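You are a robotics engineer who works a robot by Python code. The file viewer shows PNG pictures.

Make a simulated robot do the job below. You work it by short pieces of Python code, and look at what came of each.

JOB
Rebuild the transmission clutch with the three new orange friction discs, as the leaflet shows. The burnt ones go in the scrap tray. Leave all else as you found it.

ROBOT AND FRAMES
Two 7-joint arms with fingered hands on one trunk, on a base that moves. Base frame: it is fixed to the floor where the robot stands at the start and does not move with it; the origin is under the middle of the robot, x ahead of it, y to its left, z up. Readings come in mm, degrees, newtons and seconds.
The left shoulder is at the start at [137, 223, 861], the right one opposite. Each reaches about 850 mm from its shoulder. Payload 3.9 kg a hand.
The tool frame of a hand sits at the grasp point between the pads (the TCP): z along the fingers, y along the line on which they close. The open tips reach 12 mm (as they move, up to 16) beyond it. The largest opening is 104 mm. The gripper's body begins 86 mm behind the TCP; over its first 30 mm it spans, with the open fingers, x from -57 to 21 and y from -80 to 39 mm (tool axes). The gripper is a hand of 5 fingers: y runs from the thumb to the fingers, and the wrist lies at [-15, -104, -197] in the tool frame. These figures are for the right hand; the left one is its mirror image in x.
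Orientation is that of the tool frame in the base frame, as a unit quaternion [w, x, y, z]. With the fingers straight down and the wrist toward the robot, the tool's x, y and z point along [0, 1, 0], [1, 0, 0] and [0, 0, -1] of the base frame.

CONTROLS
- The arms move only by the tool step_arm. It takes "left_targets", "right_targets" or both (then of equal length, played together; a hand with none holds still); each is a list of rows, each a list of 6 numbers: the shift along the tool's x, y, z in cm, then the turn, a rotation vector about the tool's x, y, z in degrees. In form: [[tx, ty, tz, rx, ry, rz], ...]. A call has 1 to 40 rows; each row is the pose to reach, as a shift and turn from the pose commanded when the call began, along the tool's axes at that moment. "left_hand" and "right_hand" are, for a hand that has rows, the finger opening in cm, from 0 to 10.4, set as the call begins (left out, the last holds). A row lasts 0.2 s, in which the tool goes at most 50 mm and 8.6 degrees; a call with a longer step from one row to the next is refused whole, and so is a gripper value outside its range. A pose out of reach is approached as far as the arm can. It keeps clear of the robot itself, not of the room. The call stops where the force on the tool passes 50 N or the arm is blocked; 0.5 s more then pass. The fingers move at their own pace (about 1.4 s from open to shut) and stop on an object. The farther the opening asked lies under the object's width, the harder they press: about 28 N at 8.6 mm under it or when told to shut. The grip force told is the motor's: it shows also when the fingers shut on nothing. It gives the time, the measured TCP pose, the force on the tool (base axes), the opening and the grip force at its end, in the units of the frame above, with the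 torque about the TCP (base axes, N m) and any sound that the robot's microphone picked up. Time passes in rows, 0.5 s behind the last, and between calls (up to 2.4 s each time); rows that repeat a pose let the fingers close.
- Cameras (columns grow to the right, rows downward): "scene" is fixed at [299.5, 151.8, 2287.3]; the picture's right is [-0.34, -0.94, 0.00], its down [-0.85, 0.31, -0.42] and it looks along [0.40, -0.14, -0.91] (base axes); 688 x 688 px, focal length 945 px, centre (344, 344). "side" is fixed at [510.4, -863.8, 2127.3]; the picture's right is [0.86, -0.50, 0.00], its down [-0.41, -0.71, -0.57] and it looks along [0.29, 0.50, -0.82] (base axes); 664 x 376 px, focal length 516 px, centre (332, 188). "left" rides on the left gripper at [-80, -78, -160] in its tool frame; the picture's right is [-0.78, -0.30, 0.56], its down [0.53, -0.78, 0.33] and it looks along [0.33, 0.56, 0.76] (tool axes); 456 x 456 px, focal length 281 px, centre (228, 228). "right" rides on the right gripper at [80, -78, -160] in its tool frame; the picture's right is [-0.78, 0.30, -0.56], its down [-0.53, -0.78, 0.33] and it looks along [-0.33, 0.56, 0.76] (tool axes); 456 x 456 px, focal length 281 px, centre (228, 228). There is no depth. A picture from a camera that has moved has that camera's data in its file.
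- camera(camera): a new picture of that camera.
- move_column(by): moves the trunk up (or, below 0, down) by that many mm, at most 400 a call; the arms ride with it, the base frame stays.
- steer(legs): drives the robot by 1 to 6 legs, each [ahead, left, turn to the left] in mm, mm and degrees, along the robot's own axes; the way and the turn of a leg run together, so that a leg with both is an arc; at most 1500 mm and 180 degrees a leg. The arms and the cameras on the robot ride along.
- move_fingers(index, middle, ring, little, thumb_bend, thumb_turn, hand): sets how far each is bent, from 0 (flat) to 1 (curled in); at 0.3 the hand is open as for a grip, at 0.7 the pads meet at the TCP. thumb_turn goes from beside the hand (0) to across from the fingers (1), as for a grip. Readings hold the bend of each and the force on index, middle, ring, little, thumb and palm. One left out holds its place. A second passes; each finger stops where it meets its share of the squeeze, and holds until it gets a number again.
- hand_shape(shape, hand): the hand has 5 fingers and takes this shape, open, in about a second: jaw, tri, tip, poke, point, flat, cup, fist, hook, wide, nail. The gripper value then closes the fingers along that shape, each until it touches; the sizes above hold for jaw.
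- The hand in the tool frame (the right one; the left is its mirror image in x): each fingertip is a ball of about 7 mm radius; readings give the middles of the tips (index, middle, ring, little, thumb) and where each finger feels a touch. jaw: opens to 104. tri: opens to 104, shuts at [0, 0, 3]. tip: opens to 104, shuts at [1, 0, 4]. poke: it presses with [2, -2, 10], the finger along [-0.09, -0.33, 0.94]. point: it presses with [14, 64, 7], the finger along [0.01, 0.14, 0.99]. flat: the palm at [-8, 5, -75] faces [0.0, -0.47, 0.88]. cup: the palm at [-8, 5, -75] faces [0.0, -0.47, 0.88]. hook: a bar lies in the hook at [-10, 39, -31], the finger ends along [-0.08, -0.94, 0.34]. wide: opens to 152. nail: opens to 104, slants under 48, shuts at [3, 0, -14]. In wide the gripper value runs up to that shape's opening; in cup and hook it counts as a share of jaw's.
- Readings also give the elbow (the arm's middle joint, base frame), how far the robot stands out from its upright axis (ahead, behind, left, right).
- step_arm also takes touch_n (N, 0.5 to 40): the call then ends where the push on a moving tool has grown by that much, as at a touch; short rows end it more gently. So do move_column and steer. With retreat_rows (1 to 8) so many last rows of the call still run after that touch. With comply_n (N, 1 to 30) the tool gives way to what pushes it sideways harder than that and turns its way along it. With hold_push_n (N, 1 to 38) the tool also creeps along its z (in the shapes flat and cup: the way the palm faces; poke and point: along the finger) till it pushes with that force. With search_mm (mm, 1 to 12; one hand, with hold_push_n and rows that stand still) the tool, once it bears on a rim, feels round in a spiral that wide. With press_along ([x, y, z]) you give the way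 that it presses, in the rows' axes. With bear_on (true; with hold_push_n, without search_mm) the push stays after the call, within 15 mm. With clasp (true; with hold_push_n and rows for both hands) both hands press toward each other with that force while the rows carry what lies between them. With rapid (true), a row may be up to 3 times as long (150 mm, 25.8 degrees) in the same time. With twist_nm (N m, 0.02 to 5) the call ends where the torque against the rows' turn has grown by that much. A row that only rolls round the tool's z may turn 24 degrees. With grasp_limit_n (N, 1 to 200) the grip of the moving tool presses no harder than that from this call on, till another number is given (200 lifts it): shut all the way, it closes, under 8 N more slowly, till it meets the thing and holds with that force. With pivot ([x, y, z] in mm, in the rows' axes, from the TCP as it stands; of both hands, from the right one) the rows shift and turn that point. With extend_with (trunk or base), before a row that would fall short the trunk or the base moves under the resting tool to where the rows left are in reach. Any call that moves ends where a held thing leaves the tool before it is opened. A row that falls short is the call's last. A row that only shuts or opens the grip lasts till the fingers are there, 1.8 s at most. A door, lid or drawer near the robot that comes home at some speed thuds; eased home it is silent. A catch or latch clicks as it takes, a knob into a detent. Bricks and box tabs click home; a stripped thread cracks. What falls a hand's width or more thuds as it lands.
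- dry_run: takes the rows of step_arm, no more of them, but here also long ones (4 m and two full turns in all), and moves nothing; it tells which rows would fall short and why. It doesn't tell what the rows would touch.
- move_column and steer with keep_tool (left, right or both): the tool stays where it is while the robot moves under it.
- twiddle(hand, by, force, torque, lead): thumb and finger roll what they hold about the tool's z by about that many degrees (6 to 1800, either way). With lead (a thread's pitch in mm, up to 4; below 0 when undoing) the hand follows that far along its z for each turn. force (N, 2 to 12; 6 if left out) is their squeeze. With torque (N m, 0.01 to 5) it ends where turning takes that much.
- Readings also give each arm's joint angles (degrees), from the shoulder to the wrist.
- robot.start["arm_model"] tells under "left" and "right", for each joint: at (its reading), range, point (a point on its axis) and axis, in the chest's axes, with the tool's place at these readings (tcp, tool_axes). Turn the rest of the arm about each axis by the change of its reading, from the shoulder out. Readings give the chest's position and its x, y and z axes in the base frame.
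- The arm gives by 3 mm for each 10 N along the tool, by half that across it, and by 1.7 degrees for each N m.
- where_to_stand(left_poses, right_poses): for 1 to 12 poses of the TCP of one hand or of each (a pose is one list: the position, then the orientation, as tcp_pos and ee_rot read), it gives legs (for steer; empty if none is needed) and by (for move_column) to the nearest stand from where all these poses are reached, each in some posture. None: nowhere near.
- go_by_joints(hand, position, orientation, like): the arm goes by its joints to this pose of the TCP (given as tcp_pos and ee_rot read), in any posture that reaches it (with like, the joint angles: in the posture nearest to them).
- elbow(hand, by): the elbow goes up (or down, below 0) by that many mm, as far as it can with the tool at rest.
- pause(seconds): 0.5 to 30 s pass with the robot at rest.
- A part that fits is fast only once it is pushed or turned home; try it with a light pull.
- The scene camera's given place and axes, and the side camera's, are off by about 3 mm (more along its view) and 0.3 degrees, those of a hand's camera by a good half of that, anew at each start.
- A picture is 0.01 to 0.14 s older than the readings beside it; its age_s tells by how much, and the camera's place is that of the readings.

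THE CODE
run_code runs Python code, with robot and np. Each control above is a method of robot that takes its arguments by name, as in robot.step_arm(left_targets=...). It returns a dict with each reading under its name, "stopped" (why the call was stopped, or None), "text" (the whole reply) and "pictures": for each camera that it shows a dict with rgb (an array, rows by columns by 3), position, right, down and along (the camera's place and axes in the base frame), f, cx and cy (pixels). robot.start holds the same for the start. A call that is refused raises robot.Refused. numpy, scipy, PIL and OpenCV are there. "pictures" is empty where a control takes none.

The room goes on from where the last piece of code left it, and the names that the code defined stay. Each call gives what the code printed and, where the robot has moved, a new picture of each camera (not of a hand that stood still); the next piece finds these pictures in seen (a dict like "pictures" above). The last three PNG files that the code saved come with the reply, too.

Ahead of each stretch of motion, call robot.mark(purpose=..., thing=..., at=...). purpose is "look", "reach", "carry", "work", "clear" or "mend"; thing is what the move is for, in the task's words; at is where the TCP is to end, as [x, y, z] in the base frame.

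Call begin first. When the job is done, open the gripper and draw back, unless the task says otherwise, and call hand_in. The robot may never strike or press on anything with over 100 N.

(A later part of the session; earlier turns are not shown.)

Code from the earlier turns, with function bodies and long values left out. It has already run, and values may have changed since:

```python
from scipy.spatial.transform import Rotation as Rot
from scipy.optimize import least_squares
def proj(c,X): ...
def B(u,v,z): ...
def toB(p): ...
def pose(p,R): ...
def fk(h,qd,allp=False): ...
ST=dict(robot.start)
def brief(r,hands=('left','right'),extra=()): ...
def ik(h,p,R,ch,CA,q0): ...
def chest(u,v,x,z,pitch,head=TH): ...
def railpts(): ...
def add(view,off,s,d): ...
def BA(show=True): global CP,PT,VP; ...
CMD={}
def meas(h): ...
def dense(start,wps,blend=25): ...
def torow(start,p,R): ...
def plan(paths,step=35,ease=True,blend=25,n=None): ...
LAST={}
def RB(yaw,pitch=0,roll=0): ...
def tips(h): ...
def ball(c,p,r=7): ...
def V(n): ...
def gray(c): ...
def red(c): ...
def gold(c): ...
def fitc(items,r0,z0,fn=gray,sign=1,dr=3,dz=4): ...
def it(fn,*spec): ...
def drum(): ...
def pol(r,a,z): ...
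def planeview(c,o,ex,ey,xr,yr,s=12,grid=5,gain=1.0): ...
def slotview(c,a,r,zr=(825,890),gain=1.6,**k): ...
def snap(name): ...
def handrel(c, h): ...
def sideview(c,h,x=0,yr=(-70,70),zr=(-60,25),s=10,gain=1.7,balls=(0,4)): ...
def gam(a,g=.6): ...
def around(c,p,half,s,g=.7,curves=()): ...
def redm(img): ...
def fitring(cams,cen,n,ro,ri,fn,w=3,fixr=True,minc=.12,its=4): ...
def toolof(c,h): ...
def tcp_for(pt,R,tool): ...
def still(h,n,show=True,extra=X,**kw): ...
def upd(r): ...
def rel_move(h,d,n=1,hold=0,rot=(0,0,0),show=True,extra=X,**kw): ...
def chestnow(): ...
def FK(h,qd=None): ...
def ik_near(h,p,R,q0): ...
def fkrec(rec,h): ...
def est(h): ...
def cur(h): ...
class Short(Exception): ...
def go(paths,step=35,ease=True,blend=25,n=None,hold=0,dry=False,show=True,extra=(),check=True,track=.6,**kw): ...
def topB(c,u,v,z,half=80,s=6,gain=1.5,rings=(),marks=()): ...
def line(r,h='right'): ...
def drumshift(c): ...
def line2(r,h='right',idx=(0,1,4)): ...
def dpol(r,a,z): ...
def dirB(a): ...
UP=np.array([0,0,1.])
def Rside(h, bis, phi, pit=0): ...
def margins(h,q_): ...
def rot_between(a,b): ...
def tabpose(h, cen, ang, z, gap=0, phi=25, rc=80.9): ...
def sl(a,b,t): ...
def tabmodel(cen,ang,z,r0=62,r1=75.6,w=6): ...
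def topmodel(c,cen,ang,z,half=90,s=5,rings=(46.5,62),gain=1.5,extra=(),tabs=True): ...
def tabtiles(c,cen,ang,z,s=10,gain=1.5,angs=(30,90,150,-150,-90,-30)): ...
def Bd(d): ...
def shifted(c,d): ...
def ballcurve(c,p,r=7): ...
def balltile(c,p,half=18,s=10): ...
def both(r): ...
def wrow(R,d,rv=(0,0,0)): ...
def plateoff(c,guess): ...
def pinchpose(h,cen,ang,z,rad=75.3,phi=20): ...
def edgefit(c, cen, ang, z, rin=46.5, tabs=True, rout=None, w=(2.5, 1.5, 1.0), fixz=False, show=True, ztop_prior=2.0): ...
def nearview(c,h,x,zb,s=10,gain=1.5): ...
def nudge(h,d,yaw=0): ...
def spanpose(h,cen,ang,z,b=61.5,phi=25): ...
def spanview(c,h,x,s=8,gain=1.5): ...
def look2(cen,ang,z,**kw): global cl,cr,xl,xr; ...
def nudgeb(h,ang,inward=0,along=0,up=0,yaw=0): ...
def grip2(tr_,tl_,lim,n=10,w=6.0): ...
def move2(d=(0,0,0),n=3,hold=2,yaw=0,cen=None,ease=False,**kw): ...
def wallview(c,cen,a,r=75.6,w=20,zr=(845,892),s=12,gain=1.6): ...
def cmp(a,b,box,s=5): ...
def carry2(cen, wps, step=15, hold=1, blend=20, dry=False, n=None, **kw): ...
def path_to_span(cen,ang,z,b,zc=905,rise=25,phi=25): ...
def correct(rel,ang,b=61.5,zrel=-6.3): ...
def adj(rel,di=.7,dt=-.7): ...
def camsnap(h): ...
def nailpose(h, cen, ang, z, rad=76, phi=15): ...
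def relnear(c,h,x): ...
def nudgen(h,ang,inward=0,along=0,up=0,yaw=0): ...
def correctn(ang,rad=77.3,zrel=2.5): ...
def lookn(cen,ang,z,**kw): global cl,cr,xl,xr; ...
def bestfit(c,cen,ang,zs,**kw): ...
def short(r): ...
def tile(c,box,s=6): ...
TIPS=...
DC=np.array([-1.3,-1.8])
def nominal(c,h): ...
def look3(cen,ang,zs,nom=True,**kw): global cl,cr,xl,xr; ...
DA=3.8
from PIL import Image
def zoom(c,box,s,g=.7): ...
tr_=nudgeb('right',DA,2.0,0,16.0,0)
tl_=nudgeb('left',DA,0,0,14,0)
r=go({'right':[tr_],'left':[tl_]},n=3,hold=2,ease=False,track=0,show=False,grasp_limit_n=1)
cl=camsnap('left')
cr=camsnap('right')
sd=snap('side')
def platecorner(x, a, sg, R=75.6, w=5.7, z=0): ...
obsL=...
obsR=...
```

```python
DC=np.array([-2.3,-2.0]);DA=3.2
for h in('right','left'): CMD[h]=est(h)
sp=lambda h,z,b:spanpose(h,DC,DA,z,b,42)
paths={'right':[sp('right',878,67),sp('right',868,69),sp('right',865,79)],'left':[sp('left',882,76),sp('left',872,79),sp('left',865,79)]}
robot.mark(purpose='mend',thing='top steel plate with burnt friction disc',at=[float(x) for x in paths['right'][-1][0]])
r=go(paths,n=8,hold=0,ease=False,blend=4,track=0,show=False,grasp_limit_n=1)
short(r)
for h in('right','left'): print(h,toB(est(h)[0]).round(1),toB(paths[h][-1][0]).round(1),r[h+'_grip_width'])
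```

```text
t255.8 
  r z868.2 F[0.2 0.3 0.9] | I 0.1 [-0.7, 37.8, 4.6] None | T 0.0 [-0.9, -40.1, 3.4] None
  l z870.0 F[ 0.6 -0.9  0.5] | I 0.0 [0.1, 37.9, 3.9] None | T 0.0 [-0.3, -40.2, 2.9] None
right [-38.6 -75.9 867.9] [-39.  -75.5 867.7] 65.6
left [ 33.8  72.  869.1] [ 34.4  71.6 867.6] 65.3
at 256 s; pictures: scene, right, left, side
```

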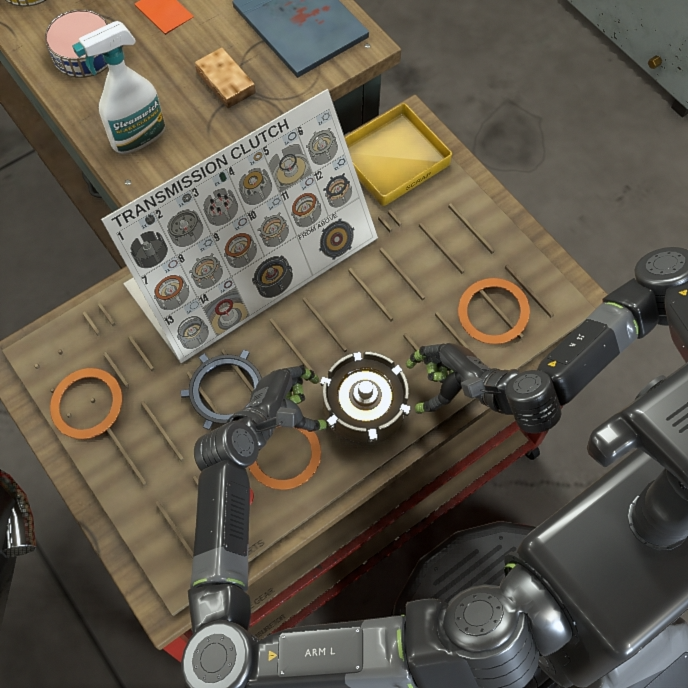

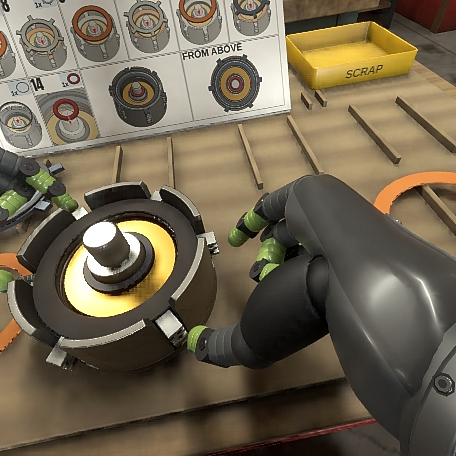

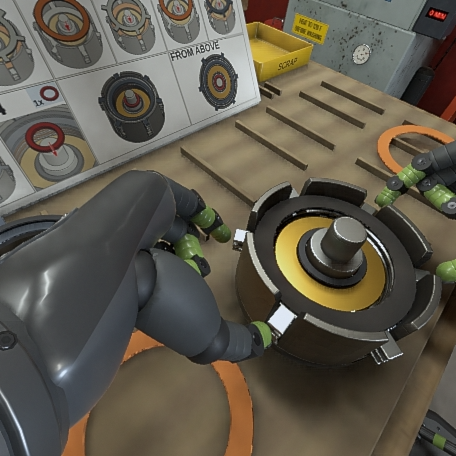

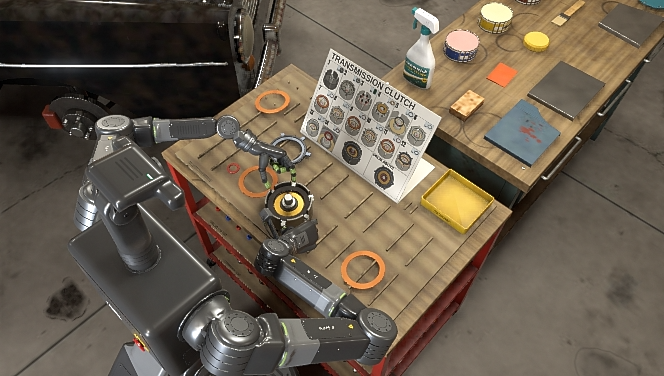

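```python
rel=look3(DC,DA,[866.5],rin=None)
Image.fromarray(np.hstack([zoom(cl,(210,200,420,400),4,.55),zoom(cr,(30,200,240,400),4,.55)])).save('/tmp/z4.png')
for h,c in(('left',cl),('right',cr)):
    print(h,[toB(p).round(1) for p in c['tips']])
print(ST['left_grip_width'],ST['right_grip_width'])
```

```text
fit [ -2.6   1.8 870.2   2.6] (34, 0.23)
fit [ -2.4  -2.9 865.2   3.4] (60, 0.17)
left index (c,b,vs top) [39.5 77.5 -3.4] thumb [-37.9  77.3  -3.8]
right index (c,b,vs top) [39.9 80.7  0.1] thumb [-37.5  80.3  -0. ]
left [array([ 68.2,  52.5, 866.9]), array([ 48.1, 109.3, 898.2]), array([ 53.6, 124.9, 893.2]), array([ 58.6, 136.4, 891.7]), array([-7.000e-01,  8.790e+01,  8.665e+02])]
right [array([ -2.8, -93. , 865.2]), array([ -58.5, -109.4,  897.2]), array([ -70.4, -123.5,  892.1]), array([ -76.8, -135. ,  890. ]), array([-71.8, -58. , 865.2])]
65.3 65.6
at 256 s; pictures: a.png, z4.png
```

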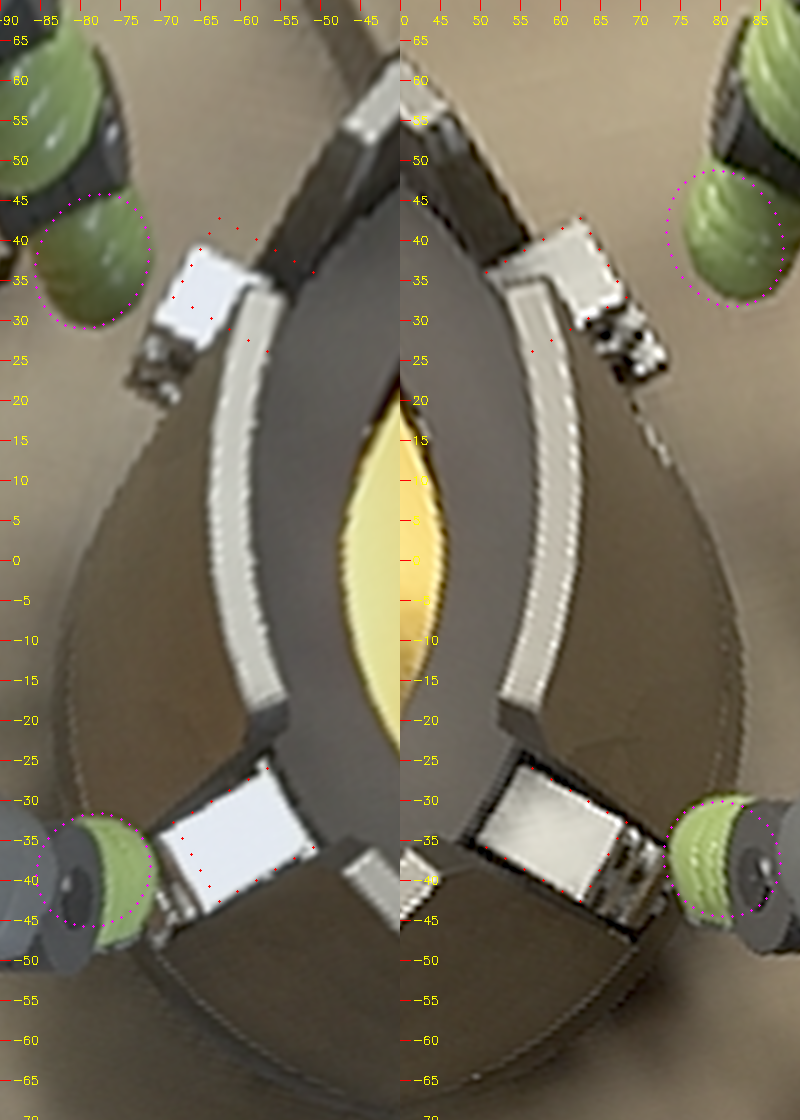

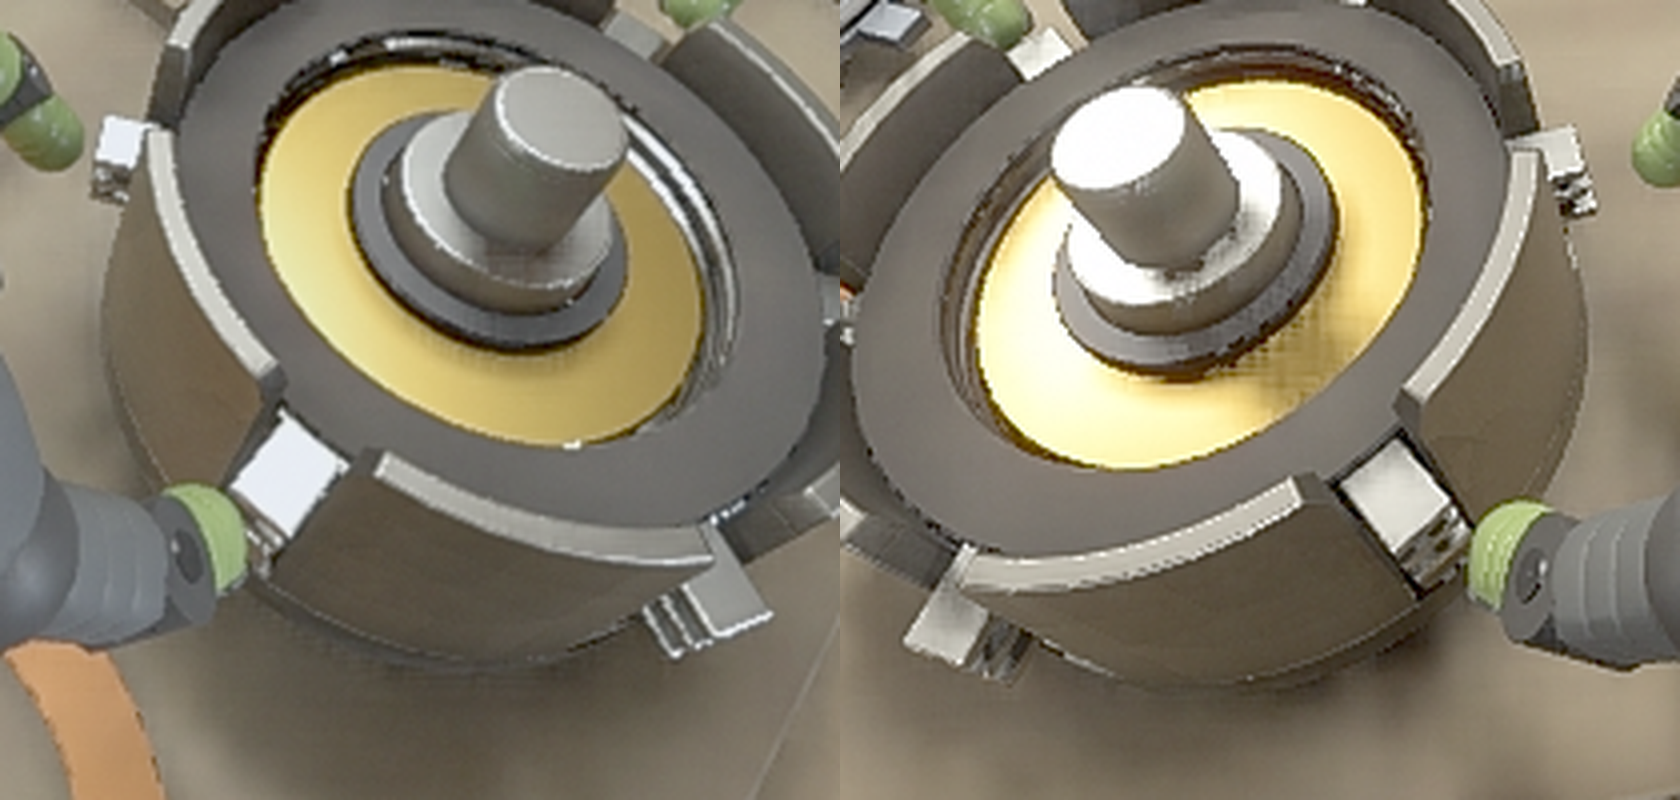

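```python
xl=edgefit(cl,[-2.4,-0.8],3.2,866.5,rin=None,fixz=True,w=(1.5,1.0))
a,rl=spanview(cl,'left',xl)
rel=(rl,rel[1])
for h in('right','left'): print(h,(toB(CMD[h][0])-toB(est(h)[0])).round(1))
for h in('right','left'): CMD[h]=(est(h)[0],CMD[h][1])
w1=correct(rel,DA,78,-22);w2=correct(rel,DA,72,-29);w3=correct(rel,DA,64,-29)
paths={'right':[w1[0],w2[0],w3[0]],'left':[w1[1],w2[1],w3[1]]}
print([toB(p[0]).round(1) for p in paths['right']],[toB(p[0]).round(1) for p in paths['left']])
go(paths,n=7,dry=True)
```

```text
fit u,v,z,ang [ -2.71  -1.13 866.5    2.46] n 32 mad 0.09
left index (c,b,vs top) [38.1 80.3  0.4] thumb [-39.4  79.9  -0. ]
right [-0.4  0.4 -0.2]
left [ 0.6 -0.3 -1.4]
left in 2.1 along 0.6 up -22.2 yaw -0.3
right in 2.5 along -1.2 up -22.1 yaw 0.3
left in 8.1 along 0.6 up -29.2 yaw -0.3
right in 8.5 along -1.2 up -29.1 yaw 0.3
left in 16.1 along 0.6 up -29.2 yaw -0.3
right in 16.5 along -1.2 up -29.1 yaw 0.3
[array([-38.6, -73.1, 845.9]), array([-35.9, -67.8, 838.9]), array([-32.3, -60.6, 838.9])] [array([ 33.4,  69.8, 846.9]), array([ 30.7,  64.5, 839.9]), array([ 27.1,  57.3, 839.9])]
every row is in reach
at 256 s; pictures: scene, side
```

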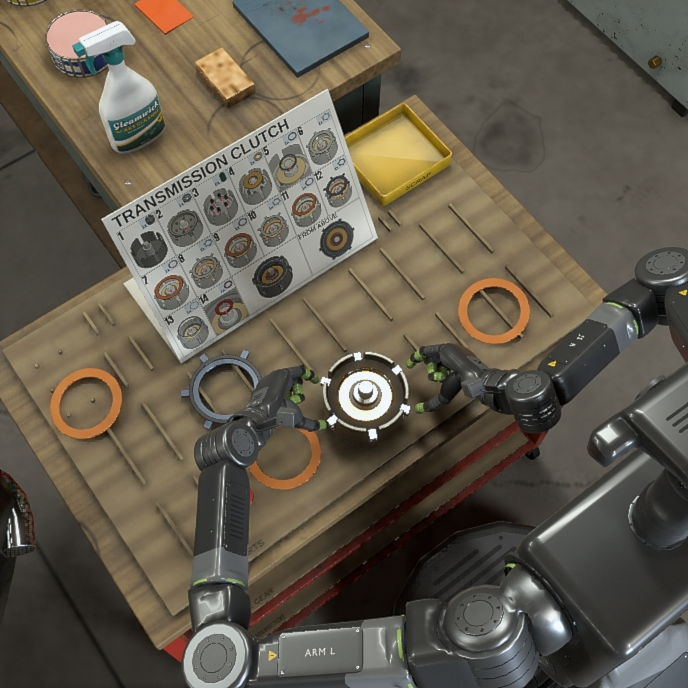

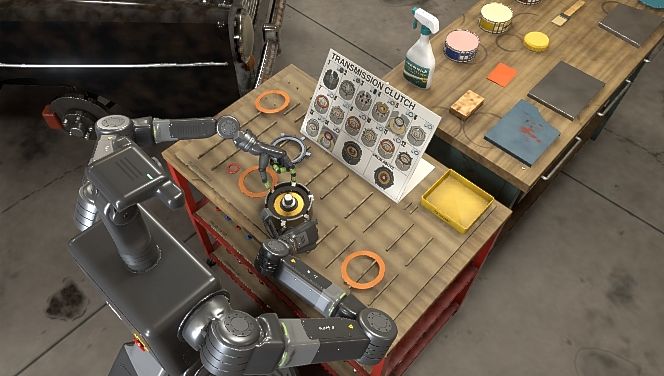

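```python
robot.mark(purpose='reach',thing='old clutch pack (steel plates and burnt discs)',at=[float(x) for x in paths['right'][-1][0]])
r=go(paths,n=7,hold=2,ease=False,blend=4,track=0,show=False,grasp_limit_n=1,right_hand=6.15,left_hand=6.15)
short(r)
for h in('right','left'): print(h,(toB(est(h)[0])-toB(paths[h][-1][0])).round(1),r[h+'_grip_width'],r[h+'_finger forces'])
rel=look3(DC,DA,[866.5],rin=None)
```

```text
t258.1 
  r z839.8 F[0.  0.6 0.1] | I 0.1 [-0.7, 37.8, 4.6] None | T 0.1 [-0.3, -38.9, 3.5] None
  l z838.0 F[1.  2.8 0.2] | I 4.4 [0.4, 37.2, 4.3] [-3.1, 39.4, 4.2] | T 0.7 [0.4, -38.9, 3.1] [-0.6, -36.2, 8.8]
right [-0.2 -0.1  0. ] 64.1 [0.1, 0.0, 0.0, 0.0, 0.1, 0.0]
left [ 1.2  0.7 -1.3] 62.7 [4.4, 0.1, 0.0, 0.0, 0.7, 0.1]
fit [ -1.8   1.4 866.8   3.4] (50, 0.16)
fit [ -3.   -2.5 865.2   3.4] (58, 0.18)
left index (c,b,vs top) [ 41.3  61.4 -30.1] thumb [-36.1  61.9 -30.5]
right index (c,b,vs top) [ 39.   64.2 -28.5] thumb [-38.4  63.8 -28.6]
at 258 s; pictures: scene, right, left, side, a.png
```

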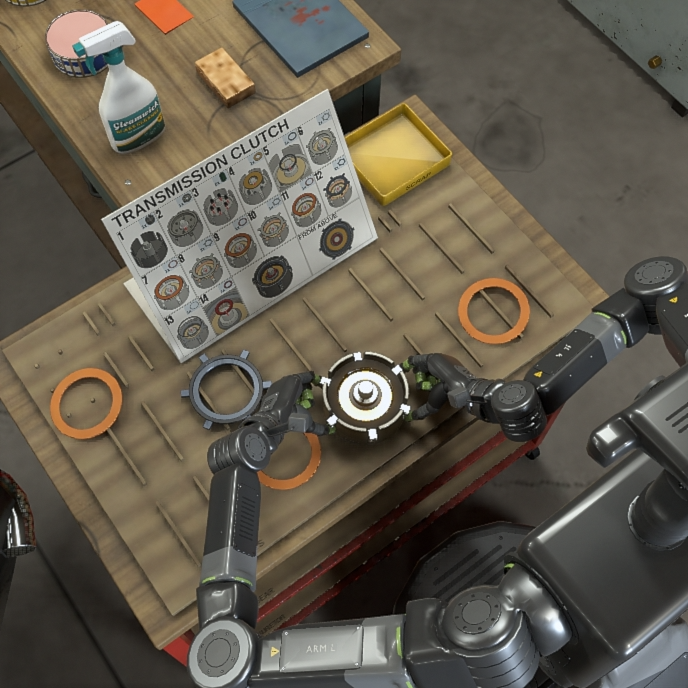

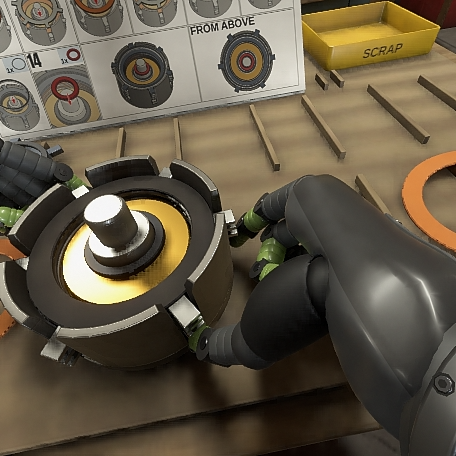

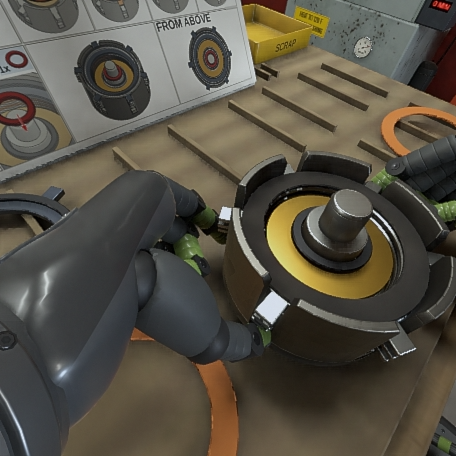

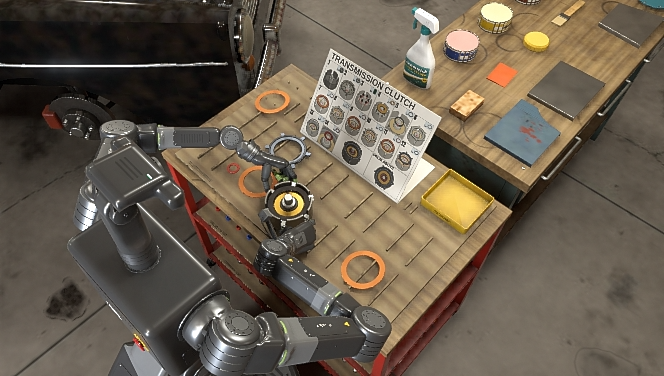

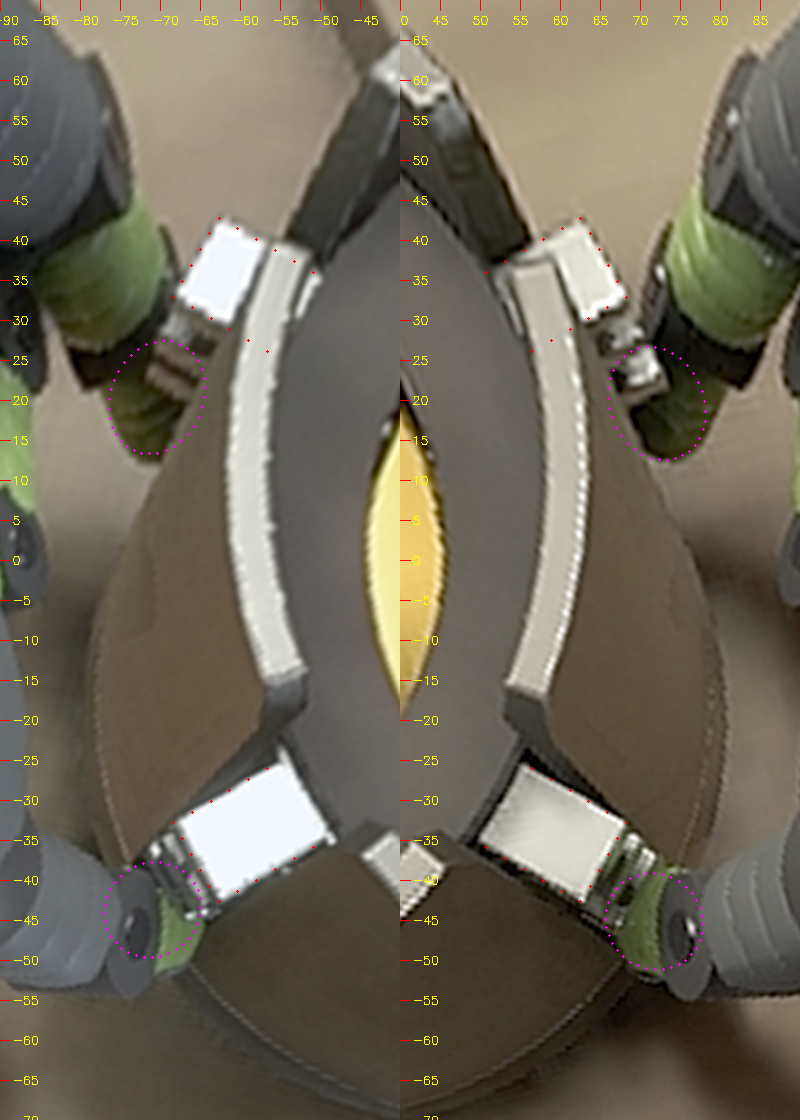

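```python
for h in('right','left'): CMD[h]=paths[h][-1]
tr_=nudgeb('right',DA,3.0,-0.3,8.0,0);tl_=nudgeb('left',DA,0.7,-2.2,9.5,0)
robot.mark(purpose='carry',thing='old clutch pack (steel plates and burnt discs)',at=[float(x) for x in tr_[0]])
r=go({'right':[tr_],'left':[tl_]},n=3,hold=2,ease=False,track=0,show=False,grasp_limit_n=1.5)
short(r)
for h,t_ in(('right',tr_),('left',tl_)):
    if r['stopped'] is None: CMD[h]=t_
    print(h,(toB(est(h)[0])-toB(t_[0])).round(1),r[h+'_grip_width'],r[h+'_finger_force'],r[h+'_finger forces'])
rel=look3(DC,DA,[866.5,869,872,875],rin=None)
```

```text
t259.1 
  r z845.2 F[-1.  -3.  -3.6] | I 2.5 [0.4, 36.9, 3.6] [3.8, 38.3, -4.6] | T 2.6 [-1.5, -38.8, 2.4] [3.9, -39.2, -4.5]
  l z847.0 F[ 2.3  2.8 -3.9] | I 3.8 [1.2, 39.1, 3.8] [-4.0, 41.0, -6.0] | T 2.3 [1.8, -37.9, 3.3] [-3.2, -38.3, -3.0]
right [-0.1 -1.1 -2. ] 63.2 1.3 [2.5, 0.0, 0.0, 0.1, 2.6, 0.1]
left [ 0.2  0.3 -2.9] 62.6 1.2 [3.8, 0.1, 0.0, 0.0, 2.3, 0.0]
fit [-1.900e+00 -4.000e-01  8.687e+02  3.300e+00] (47, 0.13)
fit [ -4.   -2.6 871.8   3.1] (54, 0.19)
left index (c,b,vs top) [ 38.8  59.6 -24.2] thumb [-38.6  60.1 -24.4]
right index (c,b,vs top) [ 40.2  62.4 -29.5] thumb [-37.3  62.4 -29.6]
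at 259 s; pictures: scene, right, left, side, a.png
```

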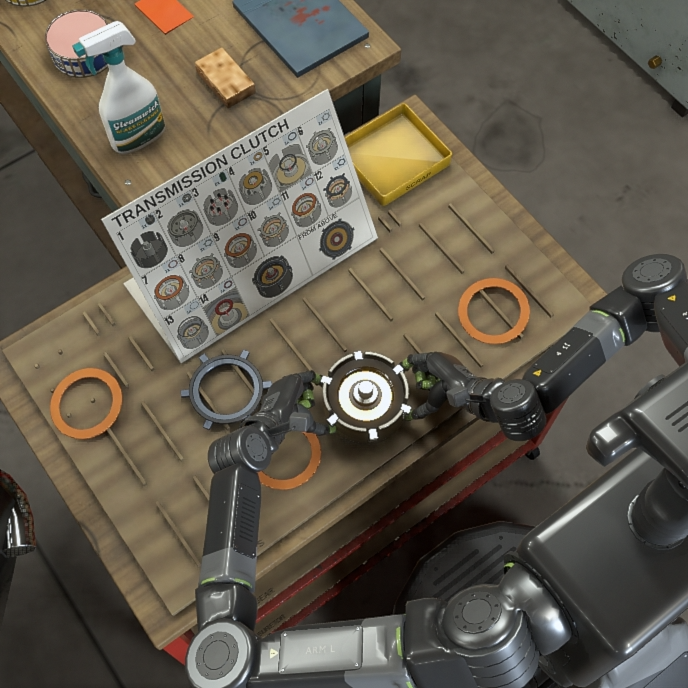

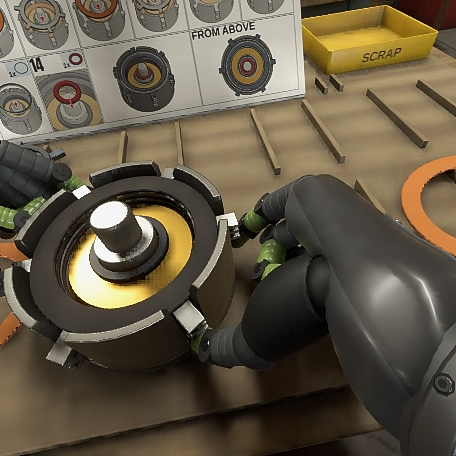

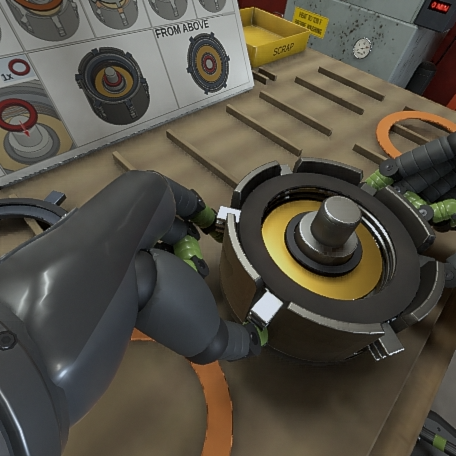

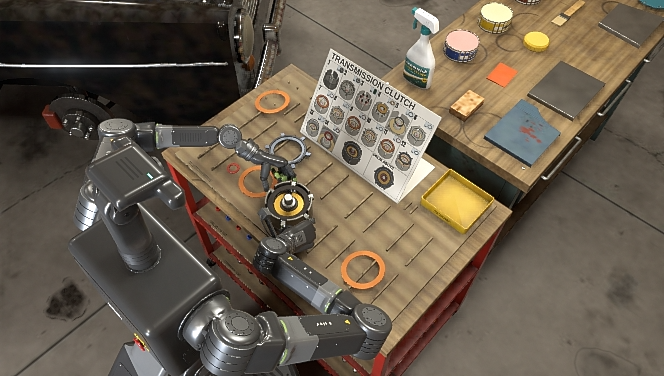

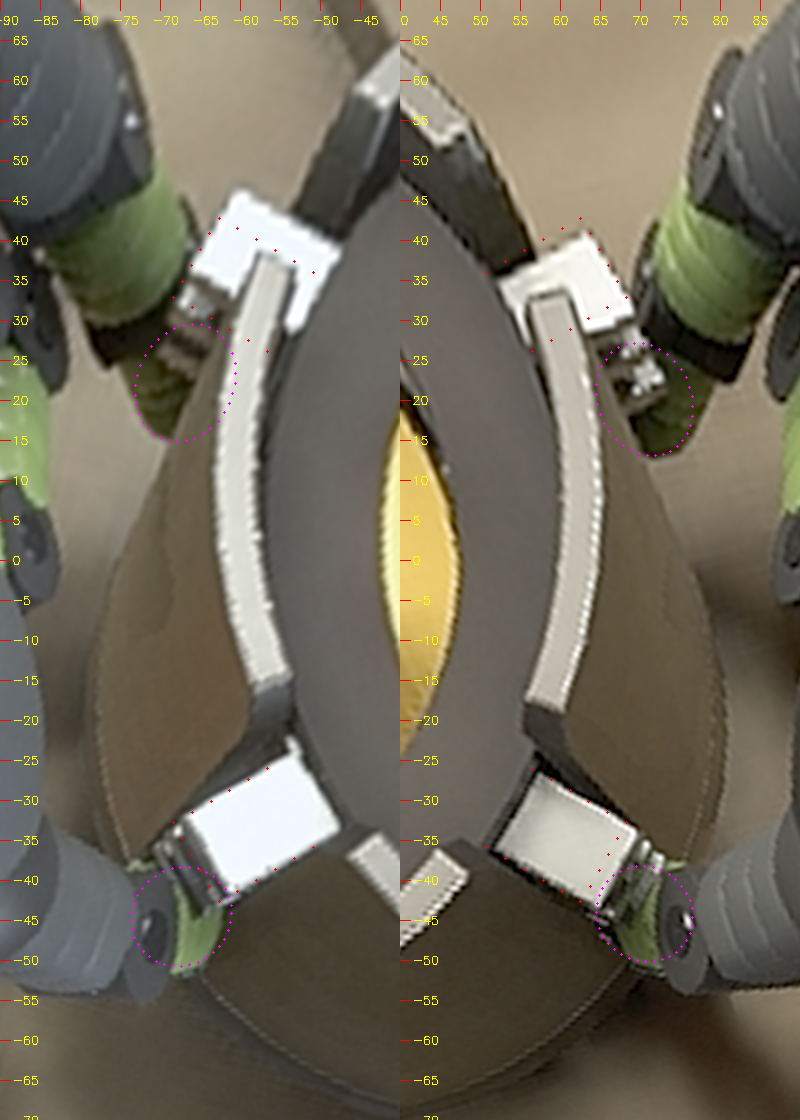

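```python
tr_=nudgeb('right',DA,0,-0.6,48.0,0);tl_=nudgeb('left',DA,-0.5,0,47,0)
robot.mark(purpose='carry',thing='old clutch pack (steel plates and burnt discs)',at=[float(x) for x in tr_[0]])
r=go({'right':[tr_],'left':[tl_]},n=9,hold=1,ease=True,track=0,show=False)
short(r)
for h,t_ in(('right',tr_),('left',tl_)):
    if r['stopped'] is None: CMD[h]=t_
    print(h,(toB(est(h)[0])-toB(t_[0])).round(1),r[h+'_grip_width'],r[h+'_finger_force'],r[h+'_finger forces'])
rel=look3(DC,DA,[913,916,919,922],rin=None)
```

```text
t261.5 
  r z894.8 F[-1.1 -3.5 -3.5] | I 2.9 [-1.8, 37.9, 4.1] [4.9, 38.3, -5.3] | T 2.4 [-1.5, -38.8, 2.4] [4.1, -39.1, -5.8]
  l z893.4 F[ 1.3  3.  -3.1] | I 2.6 [0.1, 37.9, 3.5] [-4.0, 39.9, -7.6] | T 2.6 [1.8, -37.9, 3.3] [-3.6, -38.1, -6.6]
right [-0.  -0.9  0.2] 63.2 1.3 [2.9, 0.0, 0.0, 0.0, 2.4, 0.0]
left [ 0.5 -0.1 -2.3] 62.8 1.7 [2.6, 0.0, 0.0, 0.0, 2.6, 0.0]
fit [ -3.3   1.  921.8   3. ] (47, 0.12)
fit [ -3.   -2.8 919.1   2.9] (52, 0.2)
left index (c,b,vs top) [ 39.7  60.7 -29.5] thumb [-37.7  60.8 -30. ]
right index (c,b,vs top) [ 39.5  61.2 -27. ] thumb [-37.9  61.6 -27. ]
at 262 s; pictures: scene, right, left, side, a.png
```

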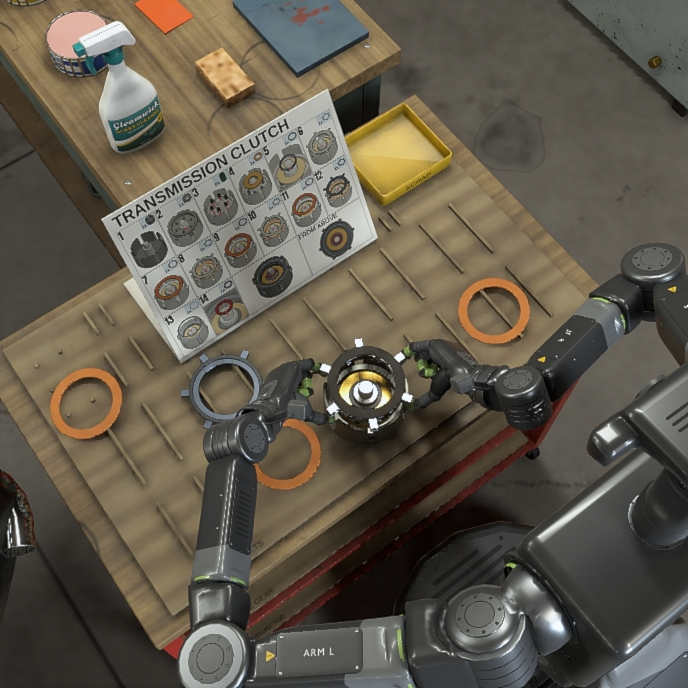

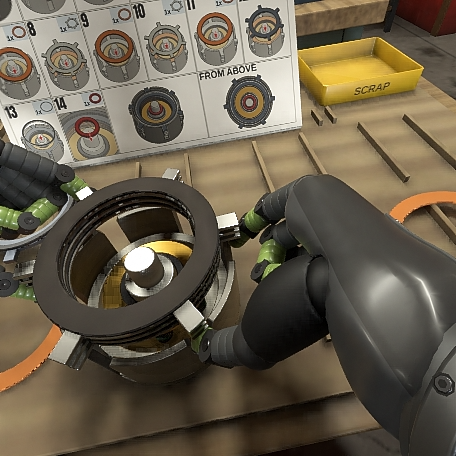

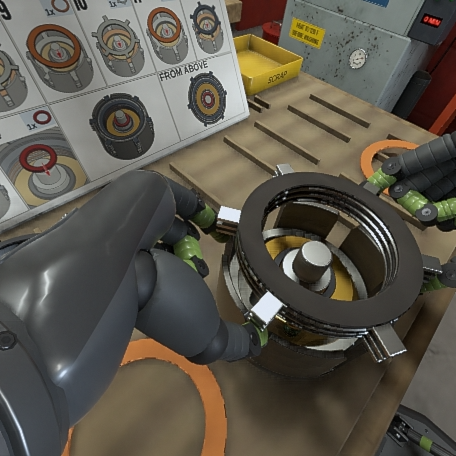

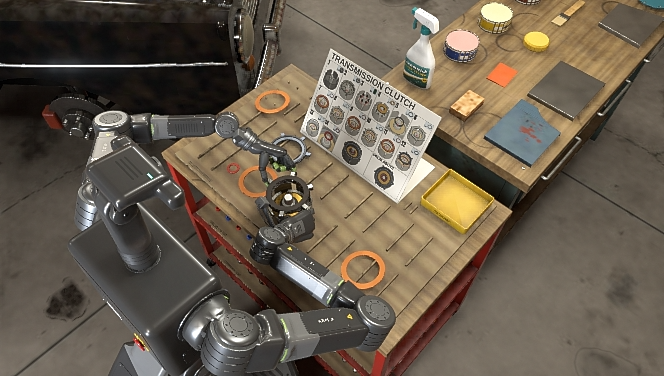

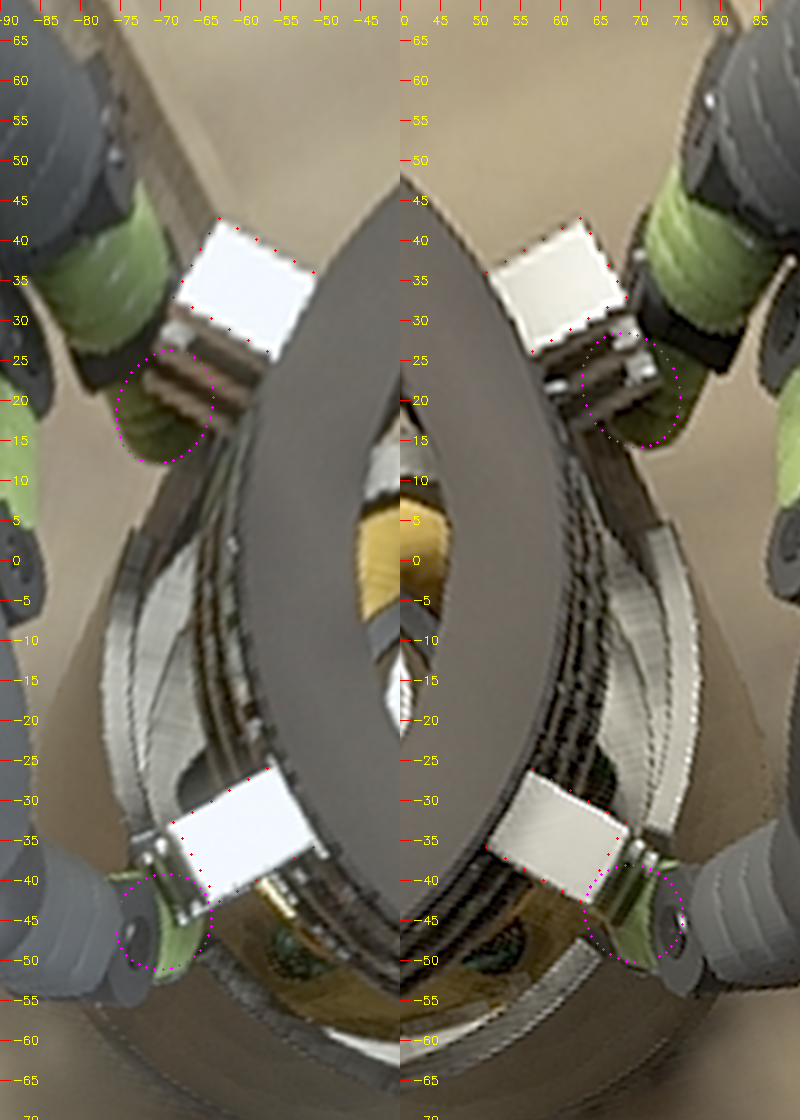

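```python
def cradle_path(cen,ang,steps,base=None):
    # steps: (du,dv,dz,yaw,spread[,dphi]) counted from now, for a plate with centre cen and tab angle ang
    out={}
    for h in('right','left'):
        p,R=(base or CMD)[h];bis=(-120 if h=='right' else 60)+ang;c0=B(cen[0],cen[1],0);w=[]
        mid=(TIPS[h][0]+TIPS[h][1])/2
        for s in steps:
            du,dv,dz,yw,spd=s[:5];dphi=s[5] if len(s)>5 else 0
            Q=Rot.from_euler('z',yw,degrees=True)
            L=Rot.from_rotvec(np.radians(dphi)*dirB(bis+90))  # more lean outward
            R1=L*R;m=p+R.apply(mid)+spd*dirB(bis);p1=m-R1.apply(mid)
            w.append((c0+Q.apply(p1-c0)+Bd((du,dv,dz)),Q*R1))
        out[h]=w
    return out
def fin(r,paths):
    short(r)
    for h in paths:
        if r['stopped'] is None: CMD[h]=paths[h][-1]
        else: CMD[h]=est(h)
        print(h,(toB(est(h)[0])-toB(paths[h][-1][0])).round(1),r[h+'_grip_width'],r[h+'_finger_force'],r[h+'_finger forces'],r[h+'_joint angles'])
# check the lean sign
t=cradle_path([-3.1,-.9],3,[(0,0,0,0,0,10)])
for h in t: print(h,np.degrees(np.arccos(-CMD[h][1].apply([0,0,1])[2])).round(1),np.degrees(np.arccos(-t[h][0][1].apply([0,0,1])[2])).round(1))
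paths=cradle_path([-3.1,-.9],3.0,[(.6,-.8,1,28,0),(.6,-.8,-5.5,30,4),(.6,-.8,-12,30,5.5),(.6,-.8,-19,30,6)])
go(paths,n=16,dry=True,blend=4)
```

```text
right 42.0 52.0
left 42.0 52.0
every row is in reach
at 262 s; pictures: scene, side
```

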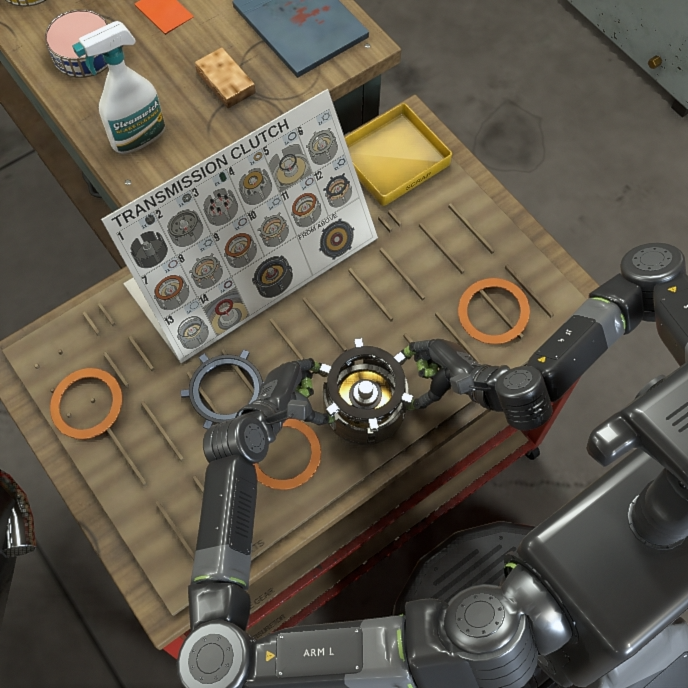

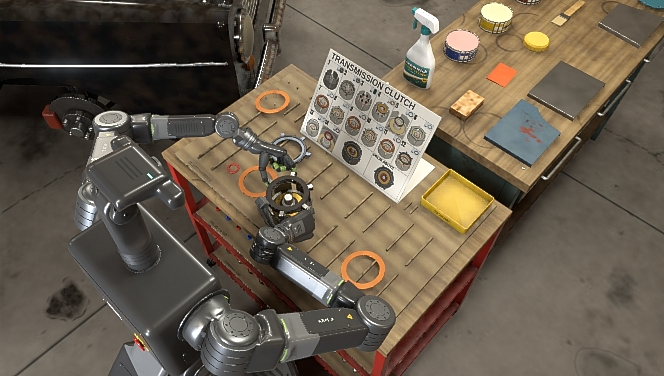

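```python
from scipy.interpolate import PchipInterpolator,CubicHermiteSpline
def cgo(cen,ang,keys,ns,hold=1,dry=False,extra=None,**kw):
    K=np.array([[0]*6]+[list(k)+[0]*(6-len(k)) for k in keys],float);T=np.r_[0,np.cumsum(ns)]
    d=PchipInterpolator(T,K).derivative()(T);d[0]*=.3;d[-1]*=.3
    S=CubicHermiteSpline(T,K,d)(np.arange(1,T[-1]+1))
    P=cradle_path(cen,ang,S)
    if extra:
        for h,dd in extra.items(): P[h]=[(p+np.array(dd)*min(1,(i+1)/max(1,ns[0])),R) for i,(p,R) in enumerate(P[h])]
    args={h+'_targets':[torow(CMD[h],*w) for w in P[h]] for h in P}
    for k in args: args[k]+=[args[k][-1]]*hold
    tx=robot.dry_run(**args)['text']
    if dry or 'every row is in reach' not in tx:
        print(len(S),tx[:700])
        if dry: return P
        raise Short(tx)
    r=upd(robot.step_arm(**args,**kw));fin(r,P);LAST['r']=r
    snd=[l for l in r['text'].split('\n') if 'sound' in l or 'heard' in l]
    if snd: print(snd)
    return r
keys=[(.6,-.8,1,28,0),(.6,-.8,-5.5,30,4),(.6,-.8,-12,30,5.5),(.6,-.8,-19,30,6)]
P=cgo([-3.1,-.9],3.0,keys,[7,3,2,3],dry=True)
robot.mark(purpose='carry',thing='old clutch pack (steel plates and burnt discs)',at=[float(x) for x in P['right'][-1][0]])
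r=cgo([-3.1,-.9],3.0,keys,[7,3,2,3],hold=1)
rel=look3(DC,33,[897,899,901],rin=None)
```

```text
15 every row is in reach
left fingertips at the last pose, as now bent (base frame): [[833.0, -7.0, 874.0], [779.0, 20.0, 907.0], [771.0, 35.0, 902.0], [766.0, 47.0, 899.0], [761.0, -29.0, 872.0]]
right fingertips at the last pose, as now bent (base frame): [[880.0, -133.0, 873.0], [855.0, -187.0, 907.0], [857.0, -205.0, 902.0], [860.0, -216.0, 899.0], [808.0, -161.0, 872.0]]
t264.8 
  r z876.7 F[ 0.4 -1.2 -2.9] | I 2.0 [0.4, 37.2, 3.9] [4.3, 36.7, -1.8] | T 1.4 [-0.8, -39.7, 3.1] [4.4, -38.3, -2.8]
  l z876.8 F[ 1.2  0.7 -0.1] | I 0.9 [0.1, 37.9, 3.5] [-3.7, 35.7, 7.2] | T 0.1 [-0.2, -36.6, 3.5] None
right [0.1 0.1 0.8] 63.1 1.3 [2.0, 0.0, 0.0, 0.0, 1.4, 0.0] [70.9, 42.4, -92.5, 117.5, 25.4, -41.1, 110.5]
left [ 0.6 -0.9 -0.2] 61.5 0.7 [0.9, 0.0, 0.0, 0.1, 0.1, 0.1] [53.2, 67.4, -73.4, 122.5, 40.3, -30.1, 87.8]
fit [ -4.7  -3.3 900.3  33.4] (59, 0.12)
fit [ -3.4  -6.4 899.6  33.6] (60, 0.15)
left index (c,b,vs top) [ 39.9  68.4 -24.3] thumb [-37.5  69.7 -24.4]
right index (c,b,vs top) [ 39.7  64.6 -25.3] thumb [-37.7  64.1 -25.2]
at 265 s; pictures: scene, right, left, side, a.png
```

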